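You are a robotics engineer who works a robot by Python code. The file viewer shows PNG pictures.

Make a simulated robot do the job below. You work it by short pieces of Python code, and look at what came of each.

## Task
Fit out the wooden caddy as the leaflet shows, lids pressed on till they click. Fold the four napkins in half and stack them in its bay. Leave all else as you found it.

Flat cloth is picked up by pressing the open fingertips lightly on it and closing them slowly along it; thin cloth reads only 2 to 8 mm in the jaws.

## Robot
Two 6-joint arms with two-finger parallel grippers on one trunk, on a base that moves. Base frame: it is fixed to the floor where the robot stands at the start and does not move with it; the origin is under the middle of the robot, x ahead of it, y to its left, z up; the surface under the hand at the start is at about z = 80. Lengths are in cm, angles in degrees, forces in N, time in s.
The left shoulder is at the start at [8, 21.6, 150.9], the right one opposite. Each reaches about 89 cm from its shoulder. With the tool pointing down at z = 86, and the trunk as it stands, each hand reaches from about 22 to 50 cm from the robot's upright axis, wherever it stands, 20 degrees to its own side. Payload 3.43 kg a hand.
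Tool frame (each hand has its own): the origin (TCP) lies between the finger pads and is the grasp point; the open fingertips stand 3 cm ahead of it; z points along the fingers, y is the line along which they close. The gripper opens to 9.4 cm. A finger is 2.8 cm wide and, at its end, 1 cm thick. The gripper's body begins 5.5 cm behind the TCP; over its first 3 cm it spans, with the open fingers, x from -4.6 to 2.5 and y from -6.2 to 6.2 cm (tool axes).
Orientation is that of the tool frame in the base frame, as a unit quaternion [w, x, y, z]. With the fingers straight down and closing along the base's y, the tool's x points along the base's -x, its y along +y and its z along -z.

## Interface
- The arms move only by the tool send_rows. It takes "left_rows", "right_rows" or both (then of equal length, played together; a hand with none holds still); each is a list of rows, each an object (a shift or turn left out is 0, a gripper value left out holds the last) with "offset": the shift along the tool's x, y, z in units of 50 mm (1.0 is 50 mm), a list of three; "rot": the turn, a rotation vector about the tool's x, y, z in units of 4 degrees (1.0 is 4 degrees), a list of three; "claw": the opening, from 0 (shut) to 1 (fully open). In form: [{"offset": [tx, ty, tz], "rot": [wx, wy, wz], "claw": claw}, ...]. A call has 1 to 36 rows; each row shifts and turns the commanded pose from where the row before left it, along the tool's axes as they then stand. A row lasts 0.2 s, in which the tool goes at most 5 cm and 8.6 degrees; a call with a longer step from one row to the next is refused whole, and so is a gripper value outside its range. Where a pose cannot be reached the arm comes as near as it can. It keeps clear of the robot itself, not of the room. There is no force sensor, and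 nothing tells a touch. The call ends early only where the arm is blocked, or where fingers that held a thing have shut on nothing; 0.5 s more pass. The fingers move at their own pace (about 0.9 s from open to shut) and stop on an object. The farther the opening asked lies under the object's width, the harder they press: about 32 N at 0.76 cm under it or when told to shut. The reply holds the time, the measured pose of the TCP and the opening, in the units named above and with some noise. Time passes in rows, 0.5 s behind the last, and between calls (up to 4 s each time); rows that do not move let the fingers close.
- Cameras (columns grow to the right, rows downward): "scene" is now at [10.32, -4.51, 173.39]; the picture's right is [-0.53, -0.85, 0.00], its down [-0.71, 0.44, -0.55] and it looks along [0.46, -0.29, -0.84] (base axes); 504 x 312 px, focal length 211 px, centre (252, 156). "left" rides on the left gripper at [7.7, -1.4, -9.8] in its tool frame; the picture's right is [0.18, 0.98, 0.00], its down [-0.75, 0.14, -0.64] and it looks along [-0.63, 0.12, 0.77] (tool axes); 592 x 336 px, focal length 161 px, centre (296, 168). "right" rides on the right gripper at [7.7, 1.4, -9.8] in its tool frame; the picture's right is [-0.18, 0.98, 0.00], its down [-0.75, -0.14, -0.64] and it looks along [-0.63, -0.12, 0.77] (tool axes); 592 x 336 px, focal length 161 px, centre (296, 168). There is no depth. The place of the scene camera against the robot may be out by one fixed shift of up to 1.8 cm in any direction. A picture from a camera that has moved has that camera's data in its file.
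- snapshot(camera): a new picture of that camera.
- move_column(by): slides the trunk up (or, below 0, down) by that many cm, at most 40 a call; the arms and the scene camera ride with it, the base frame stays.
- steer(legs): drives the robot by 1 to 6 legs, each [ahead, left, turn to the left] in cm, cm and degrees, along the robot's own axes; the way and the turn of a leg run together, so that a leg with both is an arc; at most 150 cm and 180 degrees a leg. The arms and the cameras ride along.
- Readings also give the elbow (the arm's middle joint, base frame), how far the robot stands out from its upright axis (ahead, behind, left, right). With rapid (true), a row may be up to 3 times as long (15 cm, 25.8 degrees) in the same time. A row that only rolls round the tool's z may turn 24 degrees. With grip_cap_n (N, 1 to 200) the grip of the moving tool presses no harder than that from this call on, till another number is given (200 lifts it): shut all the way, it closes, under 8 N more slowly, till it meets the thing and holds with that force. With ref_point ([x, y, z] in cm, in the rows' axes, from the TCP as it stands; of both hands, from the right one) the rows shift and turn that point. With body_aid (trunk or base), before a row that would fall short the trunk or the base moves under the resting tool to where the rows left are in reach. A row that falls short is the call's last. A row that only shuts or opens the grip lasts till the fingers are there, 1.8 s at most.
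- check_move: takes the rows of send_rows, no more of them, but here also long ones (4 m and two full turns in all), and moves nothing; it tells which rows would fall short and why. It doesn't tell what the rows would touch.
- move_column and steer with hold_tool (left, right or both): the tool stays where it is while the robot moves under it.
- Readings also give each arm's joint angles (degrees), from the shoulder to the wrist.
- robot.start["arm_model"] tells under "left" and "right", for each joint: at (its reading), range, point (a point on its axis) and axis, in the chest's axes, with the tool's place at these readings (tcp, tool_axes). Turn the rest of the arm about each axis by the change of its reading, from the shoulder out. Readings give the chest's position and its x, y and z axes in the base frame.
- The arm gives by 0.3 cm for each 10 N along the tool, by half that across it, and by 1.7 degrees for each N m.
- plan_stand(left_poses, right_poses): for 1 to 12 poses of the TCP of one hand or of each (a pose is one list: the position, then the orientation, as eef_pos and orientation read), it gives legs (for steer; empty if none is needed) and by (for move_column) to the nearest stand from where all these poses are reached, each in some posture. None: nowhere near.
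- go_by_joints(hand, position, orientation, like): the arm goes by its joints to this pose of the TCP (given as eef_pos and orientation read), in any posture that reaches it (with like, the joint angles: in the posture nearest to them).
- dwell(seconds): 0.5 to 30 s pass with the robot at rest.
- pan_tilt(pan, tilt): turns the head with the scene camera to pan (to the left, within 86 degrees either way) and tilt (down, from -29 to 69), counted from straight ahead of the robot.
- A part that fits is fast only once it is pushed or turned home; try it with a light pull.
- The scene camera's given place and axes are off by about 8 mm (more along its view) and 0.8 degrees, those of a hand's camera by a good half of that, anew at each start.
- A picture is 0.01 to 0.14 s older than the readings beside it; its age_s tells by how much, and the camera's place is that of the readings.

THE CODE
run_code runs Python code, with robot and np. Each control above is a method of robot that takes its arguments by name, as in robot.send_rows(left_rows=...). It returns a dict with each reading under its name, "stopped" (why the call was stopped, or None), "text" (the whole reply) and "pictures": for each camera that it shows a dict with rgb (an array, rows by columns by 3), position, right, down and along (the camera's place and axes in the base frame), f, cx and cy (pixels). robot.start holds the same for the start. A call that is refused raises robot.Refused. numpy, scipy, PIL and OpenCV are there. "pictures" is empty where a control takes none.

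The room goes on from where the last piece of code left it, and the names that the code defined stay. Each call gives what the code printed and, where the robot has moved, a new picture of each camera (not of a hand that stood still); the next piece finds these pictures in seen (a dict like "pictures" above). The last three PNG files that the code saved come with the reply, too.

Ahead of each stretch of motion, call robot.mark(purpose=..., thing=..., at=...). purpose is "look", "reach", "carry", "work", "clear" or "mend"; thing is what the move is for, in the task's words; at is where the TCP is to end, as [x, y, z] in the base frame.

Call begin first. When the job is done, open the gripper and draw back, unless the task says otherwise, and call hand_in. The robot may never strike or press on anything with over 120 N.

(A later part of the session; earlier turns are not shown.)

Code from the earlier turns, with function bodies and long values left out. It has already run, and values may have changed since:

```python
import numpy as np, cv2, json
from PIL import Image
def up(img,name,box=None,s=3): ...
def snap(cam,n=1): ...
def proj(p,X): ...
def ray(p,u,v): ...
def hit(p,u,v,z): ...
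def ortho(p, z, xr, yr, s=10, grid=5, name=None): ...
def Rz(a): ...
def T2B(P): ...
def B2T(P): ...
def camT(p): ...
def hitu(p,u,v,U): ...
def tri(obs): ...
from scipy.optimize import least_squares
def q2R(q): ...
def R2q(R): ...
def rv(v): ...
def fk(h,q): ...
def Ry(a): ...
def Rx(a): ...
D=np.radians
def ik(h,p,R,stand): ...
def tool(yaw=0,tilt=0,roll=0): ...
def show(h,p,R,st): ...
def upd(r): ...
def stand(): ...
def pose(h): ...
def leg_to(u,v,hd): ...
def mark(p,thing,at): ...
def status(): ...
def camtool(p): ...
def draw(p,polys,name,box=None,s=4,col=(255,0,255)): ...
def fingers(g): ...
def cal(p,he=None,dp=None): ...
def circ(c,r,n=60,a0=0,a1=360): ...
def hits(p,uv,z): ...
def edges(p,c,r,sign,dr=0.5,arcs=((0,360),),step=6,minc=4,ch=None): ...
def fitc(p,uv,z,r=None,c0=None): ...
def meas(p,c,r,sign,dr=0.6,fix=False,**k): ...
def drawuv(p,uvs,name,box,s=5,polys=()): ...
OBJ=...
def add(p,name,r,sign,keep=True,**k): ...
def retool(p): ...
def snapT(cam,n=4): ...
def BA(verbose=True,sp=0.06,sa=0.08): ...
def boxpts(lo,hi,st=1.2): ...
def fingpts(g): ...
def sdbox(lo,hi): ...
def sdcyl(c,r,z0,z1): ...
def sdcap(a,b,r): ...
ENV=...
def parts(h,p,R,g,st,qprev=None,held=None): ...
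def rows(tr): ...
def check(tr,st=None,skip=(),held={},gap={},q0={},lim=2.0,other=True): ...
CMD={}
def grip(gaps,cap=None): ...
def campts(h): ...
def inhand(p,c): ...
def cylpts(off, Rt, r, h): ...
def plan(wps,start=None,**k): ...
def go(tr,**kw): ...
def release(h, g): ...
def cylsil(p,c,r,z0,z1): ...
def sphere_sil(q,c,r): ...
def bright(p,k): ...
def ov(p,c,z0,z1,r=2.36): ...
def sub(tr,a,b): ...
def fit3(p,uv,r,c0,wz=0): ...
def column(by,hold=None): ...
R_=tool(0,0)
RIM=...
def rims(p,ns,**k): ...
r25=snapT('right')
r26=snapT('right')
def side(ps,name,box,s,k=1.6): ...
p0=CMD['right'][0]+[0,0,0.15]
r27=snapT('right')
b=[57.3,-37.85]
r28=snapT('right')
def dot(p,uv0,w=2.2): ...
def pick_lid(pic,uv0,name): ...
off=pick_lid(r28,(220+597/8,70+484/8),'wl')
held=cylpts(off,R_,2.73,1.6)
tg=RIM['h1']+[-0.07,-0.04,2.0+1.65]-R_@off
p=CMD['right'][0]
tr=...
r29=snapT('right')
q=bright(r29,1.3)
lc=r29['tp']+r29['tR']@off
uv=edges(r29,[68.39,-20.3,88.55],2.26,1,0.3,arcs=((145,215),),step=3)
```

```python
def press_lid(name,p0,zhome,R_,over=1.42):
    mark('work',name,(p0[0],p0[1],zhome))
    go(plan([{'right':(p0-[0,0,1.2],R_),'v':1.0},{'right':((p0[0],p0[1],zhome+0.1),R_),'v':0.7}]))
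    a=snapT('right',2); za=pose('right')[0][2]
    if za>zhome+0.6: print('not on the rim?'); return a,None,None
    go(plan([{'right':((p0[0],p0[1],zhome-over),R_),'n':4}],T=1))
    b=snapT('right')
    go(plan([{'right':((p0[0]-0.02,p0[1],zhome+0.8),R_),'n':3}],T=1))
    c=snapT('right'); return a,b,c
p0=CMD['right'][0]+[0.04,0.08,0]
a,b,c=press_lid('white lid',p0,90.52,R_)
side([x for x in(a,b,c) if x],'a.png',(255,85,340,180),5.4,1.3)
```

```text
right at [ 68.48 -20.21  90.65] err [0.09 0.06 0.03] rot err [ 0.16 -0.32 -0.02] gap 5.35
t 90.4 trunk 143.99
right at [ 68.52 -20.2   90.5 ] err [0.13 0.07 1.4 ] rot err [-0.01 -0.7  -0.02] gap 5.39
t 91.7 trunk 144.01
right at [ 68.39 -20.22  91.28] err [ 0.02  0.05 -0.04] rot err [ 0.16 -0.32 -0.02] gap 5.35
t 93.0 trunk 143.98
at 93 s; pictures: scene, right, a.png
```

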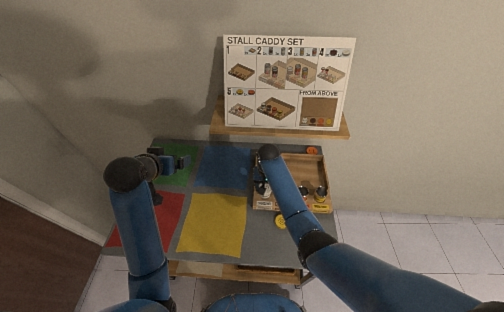

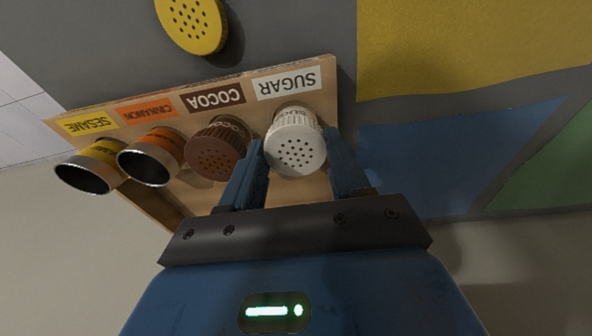

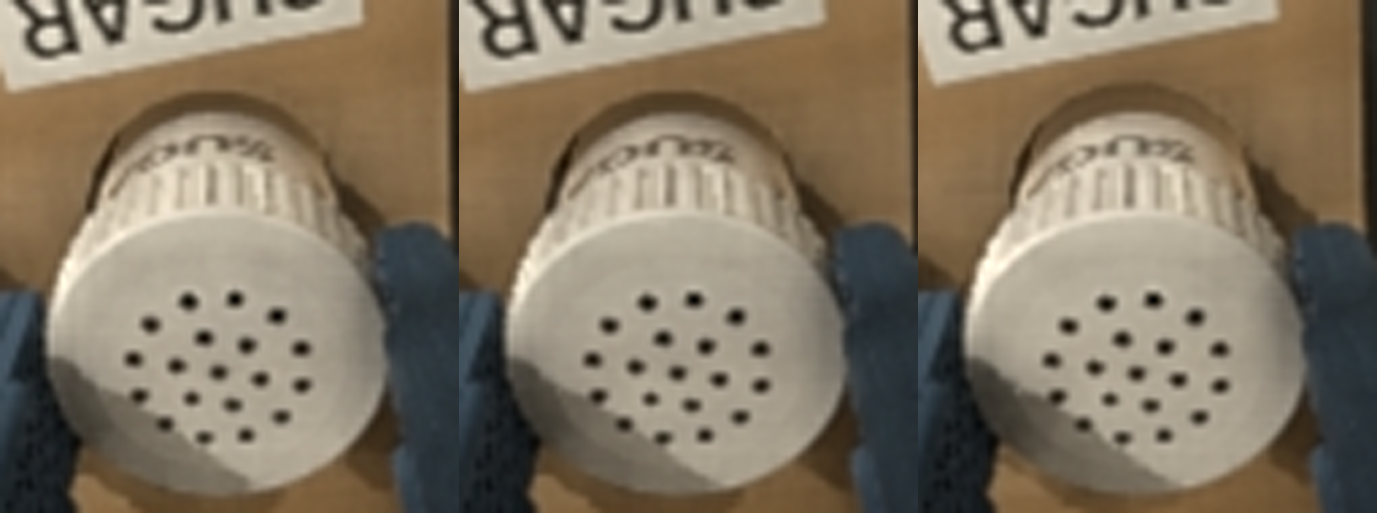

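```python
def leave_lid(name,p0,zhome,R_):
    go(plan([{'right':((p0[0],p0[1],zhome-0.06),R_),'n':1.5}],T=1))
    release('right',0); p=CMD['right'][0]+[0,0,0.15]
    mark('clear',name,p+[0,0,3])
    go(plan([{'right':(p,R_,6.4),'n':2.5},{'right':(p+[0,0,3],R_,6.4),'v':2}]))
    return snapT('right')
r30=leave_lid('white lid',p0,90.52,R_)
ENV['sugar_lid']=sdcyl(RIM['h1'],2.73,87.3,88.95)
b=[57.8,-27.55]
tr=plan([{'right':((63,-24,93.8),R_,7)},{'right':((b[0]+0.8,b[1]+0.6,90.5),R_,7.2),'v':2.8},{'right':((b[0],b[1],87.5),R_,7.2),'v':2}])
check(tr)
mark('reach','yellow lid',(b[0],b[1],83.5))
go(tr)
r31=snapT('right')
draw(bright(r31,1.2),[circ([*b,81.83],2.7),circ([*b,80.22],2.7),[[*b,81.83]]],'a.png',(220,70,380,190),8)
```

```text
right at [ 68.47 -20.21  90.53] err [0.08 0.06 0.07] rot err [ 0.16 -0.32 -0.02] gap 5.35
t 94.1 trunk 143.99
right at [ 68.4  -20.21  93.54] err [ 0.01  0.07 -0.07] rot err [ 0.05 -0.34 -0.02] gap 6.37
t 96.1 trunk 143.99
right rows 8 min margin 11 at 3 [ -17.   14.    0.   91.   -0. -104.   21.] max d 58.3 max jump 7 end q [-14.   3.   0.  94.  -0. -97.  18.]
  arms apart 21.3 (0, 'finger', 'body')
  close: ['r finger-sugar_lid 1.7@1', 'r finger-cocoa_lid 1.7@1']
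right at [ 57.88 -27.43  87.41] err [ 0.08  0.12 -0.09] rot err [-0.21 -0.15 -0.14] gap 7.28
t 98.3 trunk 143.99
at 98 s; pictures: scene, right, a.png
```

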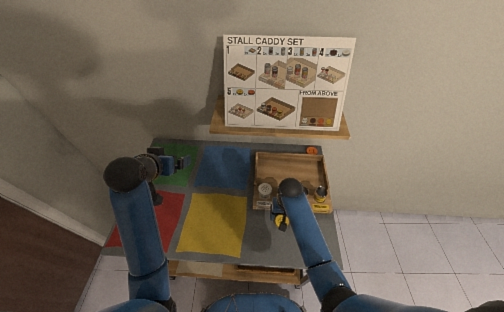

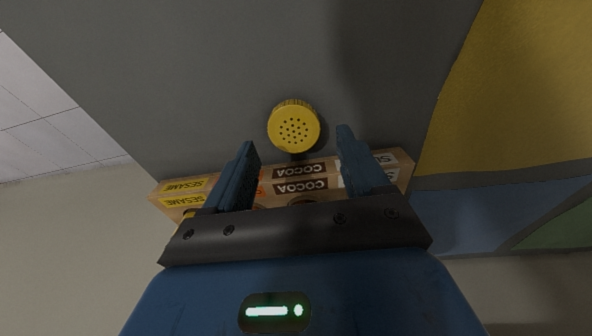

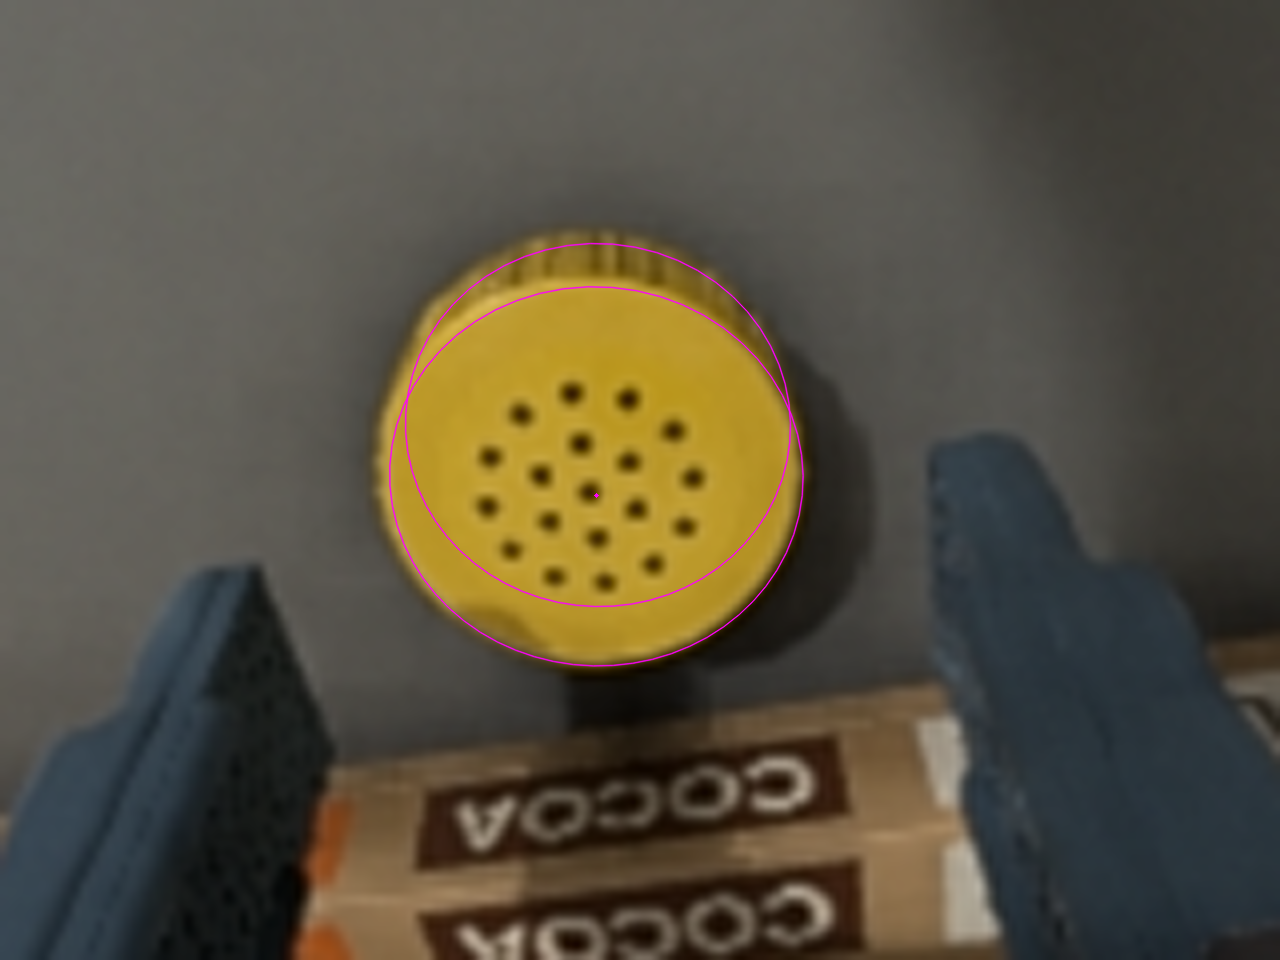

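```python
off=pick_lid(r31,(220+589/8,70+492/8),'yl')
held=cylpts(off,R_,2.73,1.6)
tg=RIM['h4']+[-0.09,-0.03,2.0+1.6]-R_@off; print(tg)
p=CMD['right'][0]
tr=plan([{'right':(p+[0,0,3],R_),'v':2.2},{'right':((59.8,-34.5,94.3),R_)},{'right':(tg+[-2,1.5,0.7],R_)},{'right':(tg,R_),'v':1.5}])
check(tr,skip=('table',),held={'right':held},gap={'right':5.4})
mark('carry','yellow lid',tg-[0,0,3.3])
go(tr)
r32=snapT('right')
us=rims(r32,('h3',))
q=bright(r32,1.3); lc=r32['tp']+r32['tR']@off; print('lid at',lc)
uv=edges(r32,[68.28,-43.54,88.65],2.26,1,0.3,arcs=((145,215),),step=3); print(fitc(r32,uv,88.65,2.26,RIM['h4']))
draw(q,[circ(lc,2.7),[lc],circ(RIM['h4'],2.26,30,100,260),circ([*RIM['h2'][:2],88.92],2.7),circ(RIM['h3'],2.26)],'a.png',(240,70,480,200),5.6)
```

```text
lid [ 57.74 -27.63  81.82]
right rows 4 min margin 18 at 0 [-14.   3.   0.  93.  -0. -97.  18.] max d 54.8 max jump 3 end q [-14.   3.   0.  86.  -0. -89.  18.]
  arms apart 28.9 (0, 'body', 'wrist')
  close: []
right at [ 57.78 -27.63  83.47] err [ 0.12  0.12 -0.07] rot err [ 0.05 -0.34 -0.14] gap 6.96
t 99.6 trunk 143.99
right gap 5.35 [ 57.74 -27.65  83.44] None
[ 57.75 -27.63  81.82] [0.   0.01 1.64]
[ 68.19 -43.58  93.89]
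right rows 11 min margin 7 at 6 [  -1.    7.    0.  101.   -0. -108.    5.] max d 55.0 max jump 4 end q [   9.   18.    0.   86.   -0. -103.   -5.]
  arms apart 29.7 (2, 'body', 'wrist')
  close: []
right at [ 68.21 -43.55  93.81] err [ 0.02  0.03 -0.08] rot err [ 0.15 -0.21 -0.14] gap 5.35
t 103.6 trunk 143.99
h3 [ 68.13 -35.82  88.65] [-0.02 -0.02  0.  ] e 0.020 [ 68.13 -35.82  88.66]
lid at [ 68.23 -43.54  92.18]
(array([ 68.24, -43.44,  88.65]), 2.26, np.float64(0.01796971702072403))
at 104 s; pictures: scene, right, a.png
```

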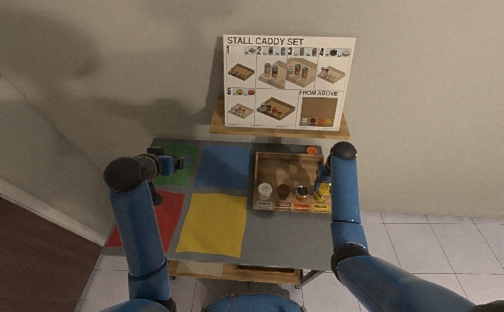

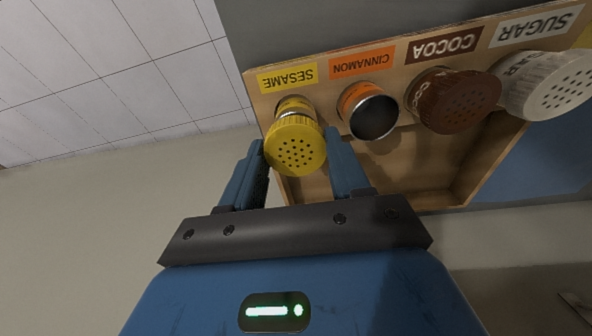

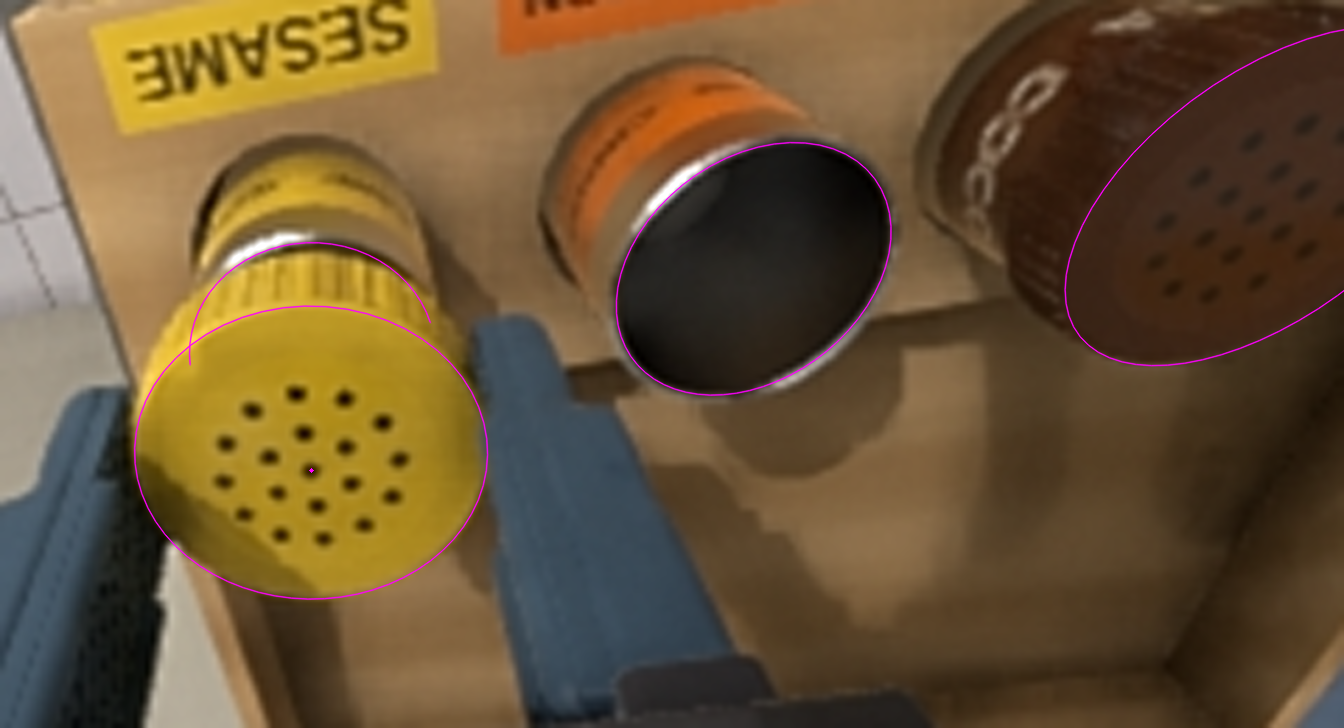

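```python
p0=CMD['right'][0]+[0.0,0.0,0]
a,b,c=press_lid('yellow lid',p0,90.55,R_)
side([x for x in(a,b,c) if x],'a.png',(255,85,340,180),5.4,1.3)
```

```text
right at [ 68.16 -43.51  91.38] err [-0.03  0.06  0.73] rot err [-0.24 -0.73 -0.25] gap 5.35
t 105.0 trunk 144.01
not on the rim?
at 105 s; pictures: scene, right, a.png
```

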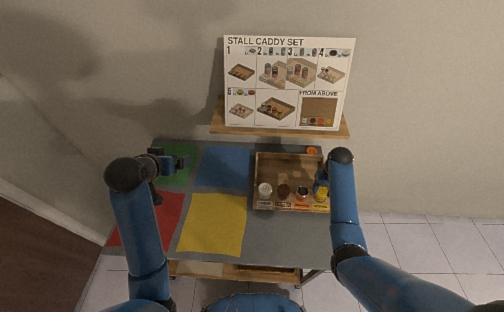

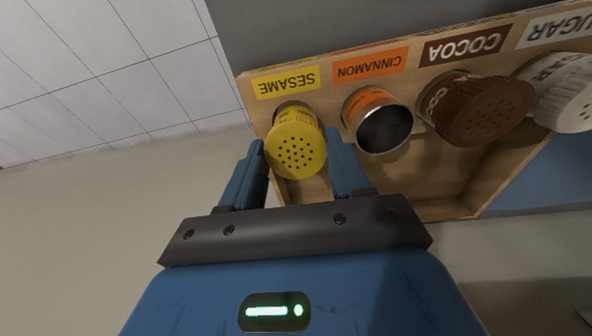

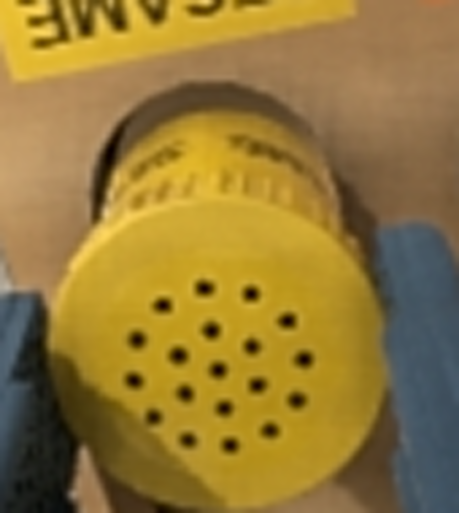

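```python
from scipy import ndimage as ni
def dots(p,c_uv,rad=19,n=19):
    g=p['f32'].mean(2); L=ni.gaussian_laplace(g,1.2)
    mx=(L==ni.maximum_filter(L,3)); Y,X=np.nonzero(mx); m=np.hypot(X+.5-c_uv[0],Y+.5-c_uv[1])<rad
    X,Y=X[m],Y[m]; o=np.argsort(-L[Y,X])[:n]
    return np.array([dot(p,(X[i]+.5,Y[i]+.5)) for i in o])
q=cal(r32); uv0=dots(r32,proj(q,lc)); P0=hits(q,uv0,lc[2])-lc
rr=np.hypot(P0[:,0],P0[:,1]); print(np.sort(rr))
def lidpose(p,P0,c0,R0_=np.eye(3),rad=19):
    q=cal(p); uv=dots(p,proj(q,c0),rad)
    def res(x):
        w=proj(q,x[:3]+P0@(rv(x[3:])@R0_).T); d=np.linalg.norm(w[:,None]-uv[None],axis=2); return (w-uv[d.argmin(1)]).ravel()
    s=least_squares(res,[*c0,0,0,0],loss='soft_l1',f_scale=0.3); return s.x[:3],np.degrees(s.x[3:]),np.abs(s.fun).mean()
lc2=a['tp']+a['tR']@off
print(lc2,lidpose(a,P0,lc2))
us=rims(a,('h3',))
c_,t_,_=lidpose(a,P0,lc2); Rl=rv(D(t_))
draw(bright(a,1.3),[c_+circ((0,0,0),2.7)@Rl.T,c_+circ((0,0,-1.6),2.7)@Rl.T,circ(RIM['h4'],2.36),circ(OBJ['h4'],2.55)],'a.png',(240,80,360,195),9)
```

```text
[0.   0.68 0.68 0.68 0.68 0.68 0.69 1.36 1.36 1.36 1.36 1.37 1.37 1.37 1.37 1.37 1.37 1.38 1.4 ]
[ 68.19 -43.51  89.75] (array([ 68.12, -43.51,  89.79]), array([ -0.32, -11.55,  -0.19]), np.float64(0.05600983132831809))
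h3 [ 68.08 -35.84  88.65] [-0.07 -0.04  0.  ] e 0.017 [ 68.11 -35.82  88.61]
at 105 s; pictures: a.png
```

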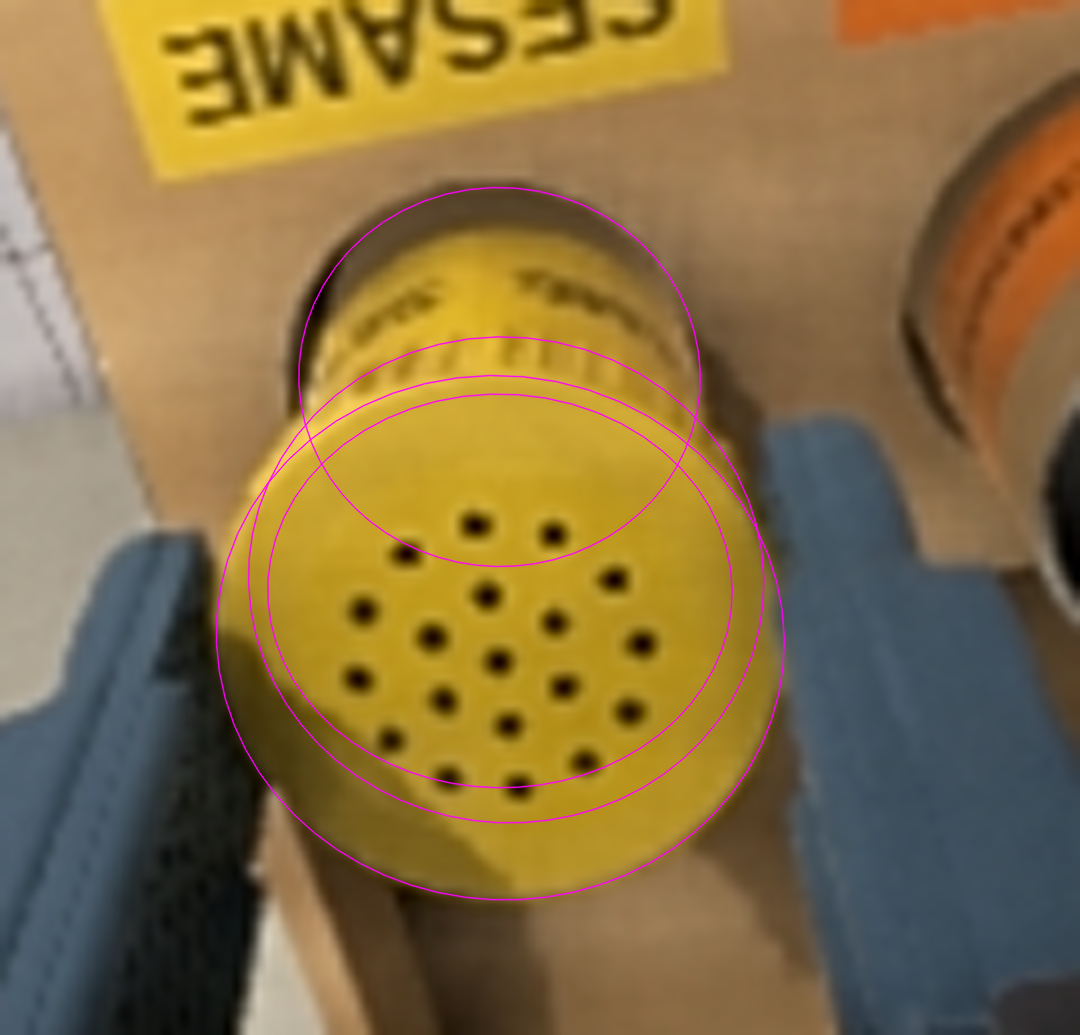

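```python
mark('mend','yellow lid',(68.3,-43.55,94))
p0=CMD['right'][0]
go(plan([{'right':((p0[0]+0.05,p0[1],91.5),R_),'n':1.5}],T=1))
column(3)
r33=snapT('right')
lc2=r33['tp']+r33['tR']@off
c_,t_,e_=lidpose(r33,P0,lc2); print(c_,t_,e_)
us=rims(r33,('h3',))
uv=edges(r33,[68.28,-43.54,88.65],2.26,1,0.4,arcs=((130,230),),step=3); print(fitc(r33,uv,88.65,2.26,RIM['h4']))
drawuv(r33,[uv],'a.png',(240,70,420,195),7,[circ(RIM['h4'],2.26,30,100,260)])
for t in(-11.2,): show('right',(68.3,-43.55,94),tool(0,t),stand())
```

```text
right at [ 68.25 -43.55  91.41] err [ 0.01  0.03 -0.09] rot err [ 0.03 -0.23 -0.14] gap 5.35
t 105.8 trunk 143.96
t 106.9 stopped None stand [ 12.63 -18.42   4.06 147.03] out [58.0, 40.0, 37.0, 37.0]
  left [ 62.07   9.99 118.13] z [ 0.71  0.   -0.71] y [-0.  1.  0.] gap 9.41 [8.5, 3.1, 0.0, 136.1, 8.8, -94.9, -8.2]
  right [ 68.31 -43.48  94.38] z [ 0.  0. -1.] y [0. 1. 0.] gap 5.35 [9.2, 17.4, 0.0, 81.7, 0.1, -98.9, -5.0]
{'left': array([ 0.07, -0.01, -0.09]), 'right': array([ 0.07,  0.1 , -0.19])}
[ 68.26 -43.46  92.77] [  0.35 -11.16  -0.01] 0.06510133817231104
h3 [ 68.16 -35.82  88.65] [ 0.01 -0.02  0.  ] e 0.023 [ 68.21 -35.78  88.56]
(array([ 68.35, -43.45,  88.65]), 2.26, np.float64(0.02022643733203977))
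   right [   9.   25.    0.   69.   -1. -105.   -5.] margin 10 elbow [ 40. -41. 116.] wrist [ 72.3 -43.6 114.1] d 60.2
at 107 s; pictures: scene, right, left, a.png
```

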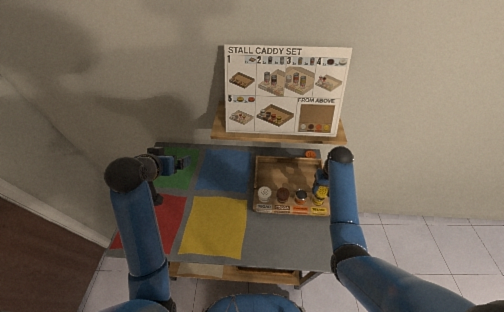

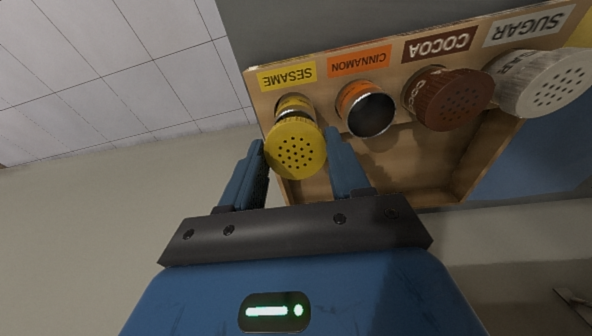

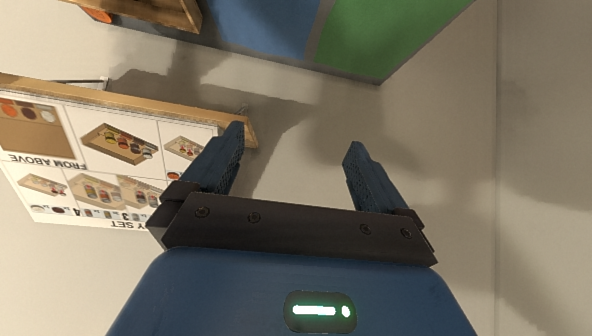

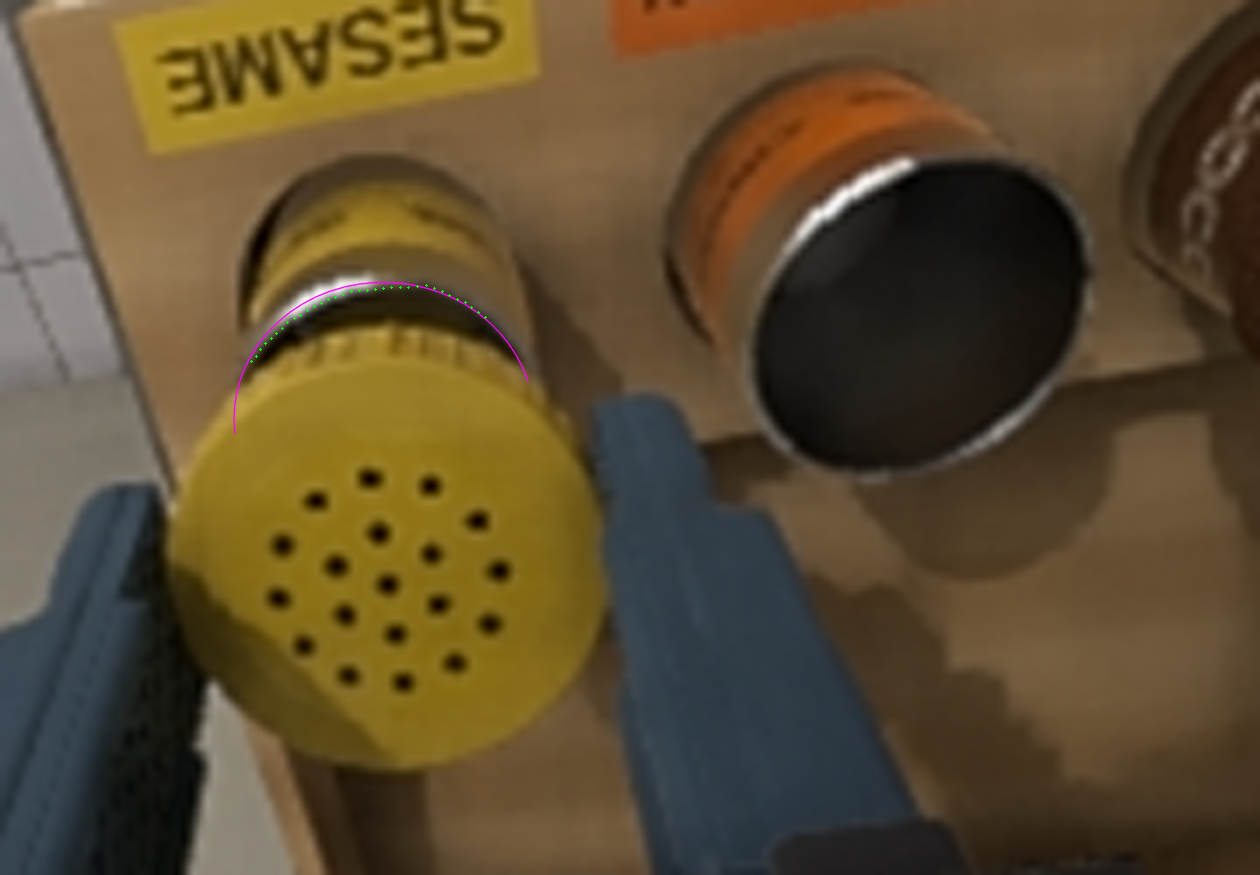

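```python
offy=r33['tR'].T@(c_-r33['tp']); Ry_=tool(0,-11.25); print(offy)
err=pose('right')[0]-CMD['right'][0]
tg=np.array([68.38,-43.48,88.65+1.6+1.5])-Ry_@offy-err
tr=plan([{'right':(tg,Ry_),'w':4}]); check(tr,lim=4); go(tr)
r34=snapT('right')
lc2=r34['tp']+r34['tR']@offy
print('lid',lc2,lidpose(r34,P0,lc2))
us=rims(r34,('h3',))
uv=edges(r34,[68.35,-43.45,88.65],2.26,1,0.3,arcs=((150,210),),step=3); print(fitc(r34,uv,88.65,2.26,RIM['h4']))
drawuv(r34,[uv],'a.png',(240,70,420,195),7,[circ([68.35,-43.45,88.65],2.26,30,100,260)])
```

```text
[0.07 0.01 1.61]
right rows 5 min margin 11 at 5 [   9.   25.    0.   67.   -1. -104.   -5.] max d 60.8 max jump 5 end q [   9.   25.    0.   67.   -1. -104.   -5.]
  arms apart 31.1 (0, 'upper', 'upper')
  close: ['r finger-sesame 1.7@5', 'r fore-shelf 3.3@5', 'r wrist-shelf 3.5@5']
right at [ 68.78 -43.44  93.34] err [ 0.08  0.14 -0.17] rot err [-0.16 -0.13 -0.09] gap 5.35
t 108.2 trunk 147.03
lid [ 68.41 -43.44  91.78] (array([ 68.42, -43.44,  91.77]), array([0.25, 0.12, 0.04]), np.float64(0.06581289200197803))
h3 [ 68.11 -35.85  88.65] [-0.04 -0.05  0.  ] e 0.019 [ 68.13 -35.83  88.61]
(array([ 68.38, -43.1 ,  88.65]), 2.26, np.float64(0.06936827449211025))
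at 108 s; pictures: scene, right, a.png
```

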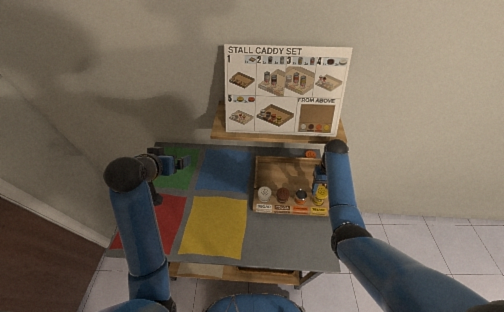

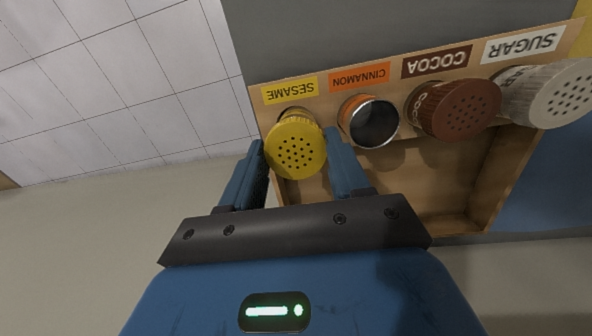

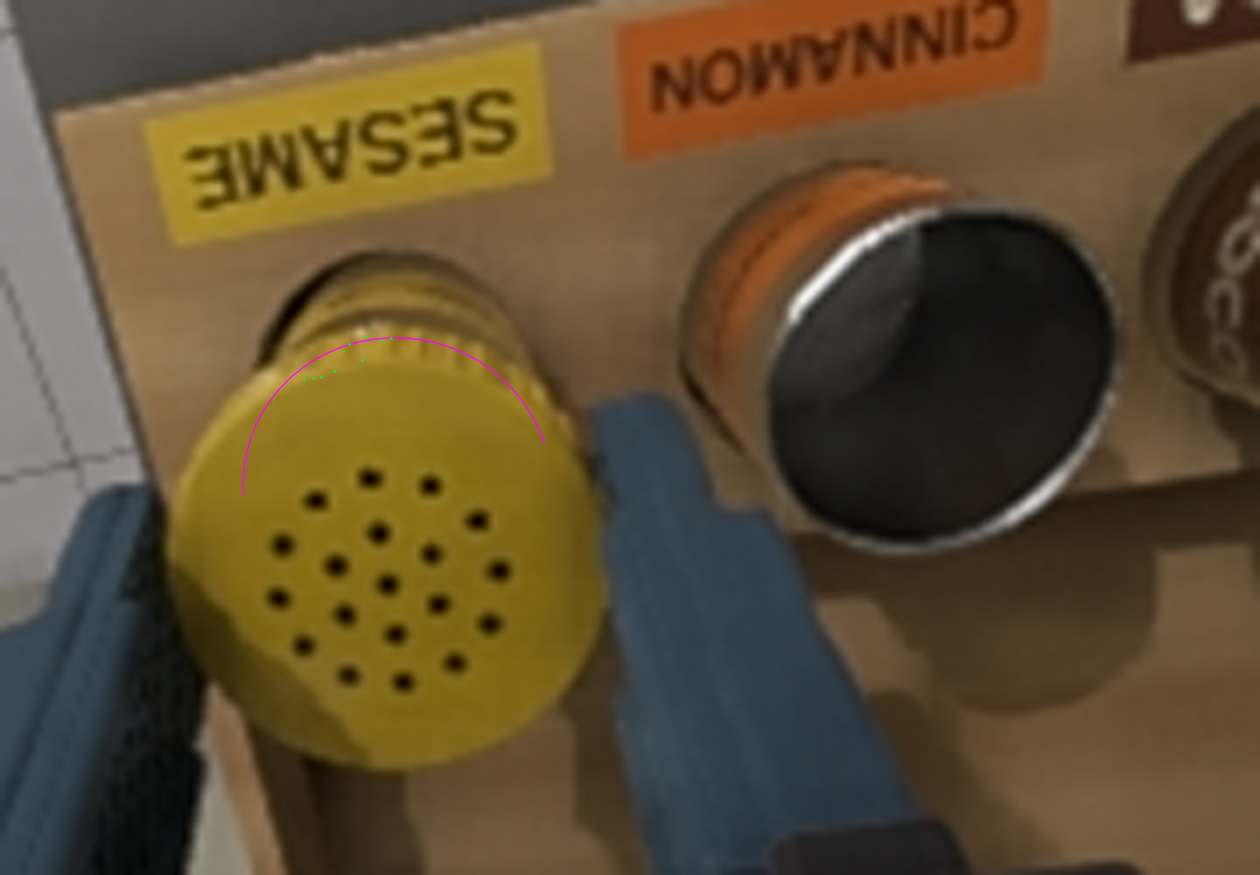

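```python
p0=CMD['right'][0]+[-0.09,-0.04,0]
zc=p0[2]-1.52   # commanded z at which the skirt meets the rim
go(plan([{'right':((p0[0],p0[1],zc+0.3),Ry_),'v':0.8}],T=1))
x=snapT('right',2); print('lid',x['tp']+x['tR']@offy); rims(x,('h3',))
go(plan([{'right':((p0[0],p0[1],zc-0.45),Ry_),'v':0.4}],T=1))
x=snapT('right',3); print('lid',lidpose(x,P0,x['tp']+x['tR']@offy))
```

```text
right at [ 68.68 -43.54  92.13] err [ 0.08  0.08 -0.16] rot err [-0.16 -0.13 -0.09] gap 5.35
t 109.0 trunk 147.03
lid [ 68.32 -43.53  90.55]
h3 [ 68.11 -35.86  88.65] [-0.04 -0.06  0.  ] e 0.019 [ 68.13 -35.83  88.58]
right at [ 68.68 -43.53  91.35] err [ 0.07  0.09 -0.19] rot err [-0.16 -0.13 -0.09] gap 5.35
t 109.9 trunk 147.03
lid (array([ 68.31, -43.52,  89.76]), array([0.24, 0.07, 0.02]), np.float64(0.0672436274454535))
at 110 s; pictures: scene, right
```

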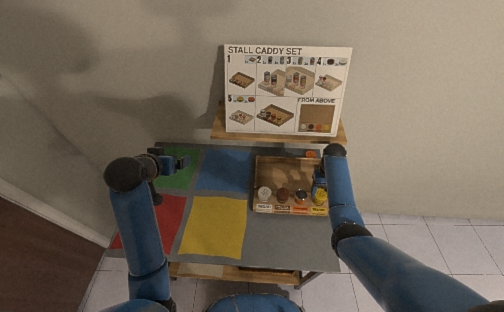

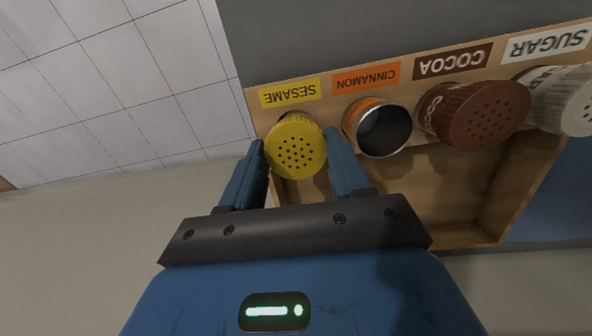

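```python
mark('work','yellow lid',(p0[0],p0[1],90.5))
go(plan([{'right':((p0[0],p0[1],90.7),Ry_),'n':1.5},{'right':((p0[0],p0[1],89.2),Ry_),'n':4}],T=1))
b=snapT('right'); print('lid',lidpose(b,P0,b['tp']+b['tR']@offy))
go(plan([{'right':((p0[0]-0.02,p0[1],91.55),Ry_),'n':3}],T=1))
c=snapT('right'); print('lid',lidpose(c,P0,c['tp']+c['tR']@offy))
side([b,c],'a.png',(255,85,340,185),8,1.6)
```

```text
right at [ 68.78 -43.47  90.44] err [0.17 0.15 1.24] rot err [-0.24 -0.49 -0.2 ] gap 5.35
t 111.5 trunk 147.06
lid (array([ 68.42, -43.49,  88.86]), array([0.11, 0.38, 0.03]), np.float64(0.06776813380899382))
right at [ 68.6  -43.52  91.38] err [ 0.02  0.1  -0.17] rot err [-0.15 -0.24 -0.09] gap 5.35
t 112.7 trunk 147.02
lid (array([ 68.32, -43.55,  89.79]), array([0.55, 0.79, 0.11]), np.float64(0.06846785212970992))
at 113 s; pictures: scene, a.png
```

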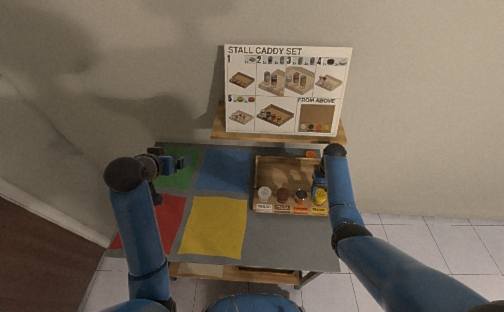

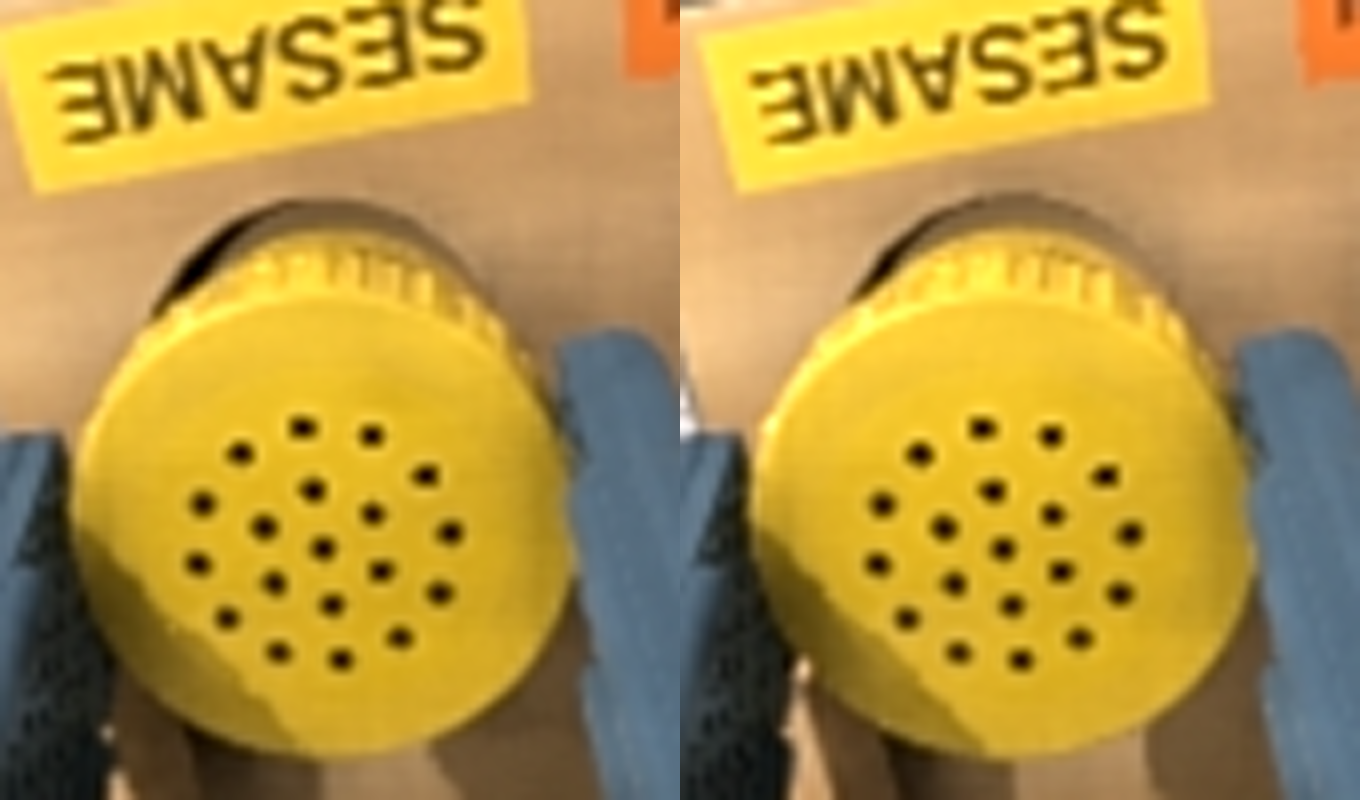

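```python
r35=leave_lid('yellow lid',p0,90.62,Ry_)
ENV['sesame_lid']=sdcyl([68.33,-43.5],2.73,87.3,88.95)
tr=plan([{'right':((70.5,-43.6,96),tool(0,3),6.8)},{'right':((80,-44.3,97),tool(0,45),7.0)}])
check(tr,lim=3.5)
check({'right':[tr['right'][-1]]*2},st=(*stand()[:3],121),other=False)
show('right',(67.3,-35.8,94.5),tool(0,35),(*stand()[:3],121)); show('right',(96.3,-44.6,83.65),tool(0,35),(*stand()[:3],121))
```

```text
right at [ 68.71 -43.54  90.48] err [ 0.11  0.08 -0.08] rot err [-0.16 -0.13 -0.09] gap 5.35
t 113.7 trunk 147.03
right at [ 68.65 -43.55  93.62] err [ 0.05  0.07 -0.09] rot err [-0.15 -0.24 -0.09] gap 6.33
t 115.7 trunk 147.03
right rows 10 min margin 11 at 0 [   9.   25.    0.   68.   -1. -104.   -5.] max d 60.6 max jump 8 end q [ 11.  13.   0.  82.   6. -50.  -8.]
  arms apart 31.1 (0, 'upper', 'upper')
  close: ['r finger-sesame_lid 1.6@0', 'r finger-sesame 2.1@0', 'r finger-cinn 2.4@0', 'r body-shelf 3.3@10', 'r fore-shelf 3.5@0']
right rows 1 min margin 22 at 0 [ 11.  27.   0. 111.   5. -93.  -4.] max d 44.7 max jump 0 end q [ 11.  27.   0. 111.   5. -93.  -4.]
  close: []
   right [  -2.   15.    0.  131.   -4. -111.    4.] margin 4 elbow [ 35. -38.  87.] wrist [ 55.5 -35.8 111.3] d 35.0
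   right [  9.  52.   0.  43.   3. -60.  -6.] margin 41 elbow [ 53. -42. 101.] wrist [ 84.5 -44.6 100.4] d 66.0
at 116 s; pictures: scene, right
```

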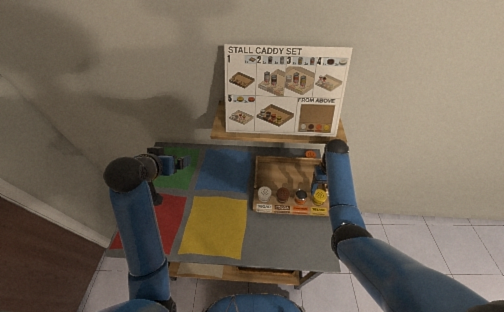

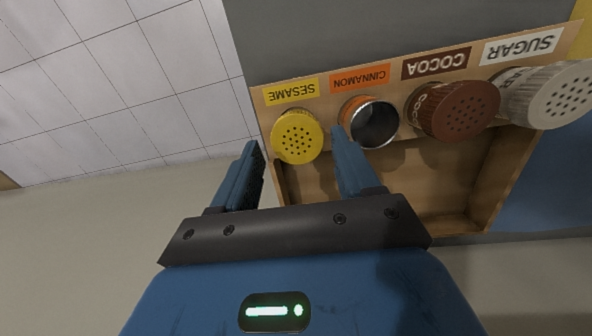

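```python
mark('reach','orange lid',(80,-44.3,97))
go(tr)
column(122-stand()[3],hold='right')
r36=snapT('right'); s4=snapT('scene',6)
up(bright(r36,1.4)['rgb'],'a.png',(200,0,400,130),6.5)
ortho(s4,81.83,(85,105),(-55,-35),40,grid=2,name='b.png')
ortho(bright(r36,1.5),81.83,(85,105),(-55,-35),40,grid=2,name='c.png')
```

```text
right at [ 80.03 -44.24  96.91] err [ 0.03  0.06 -0.09] rot err [ 0.23 -0.27  0.03] gap 7.03
t 118.1 trunk 147.03
t 122.4 stopped None stand [ 12.59 -18.43   4.06 121.98] out [69.0, 40.0, 37.0, 37.0]
  left [62.01 10.04 93.19] z [ 0.71  0.   -0.71] y [-0.  1.  0.] gap 9.41 [8.6, 3.2, 0.0, 136.2, 8.9, -95.2, -8.2]
  right [ 80.04 -44.24  96.97] z [ 0.71  0.   -0.7 ] y [-0.  1.  0.] gap 7.03 [10.5, 25.8, 0.0, 110.6, 4.8, -91.4, -4.4]
{'left': array([0.01, 0.04, 0.02]), 'right': array([ 0.04,  0.06, -0.03])}
at 122 s; pictures: scene, right, left, a.png, b.png, c.png
```

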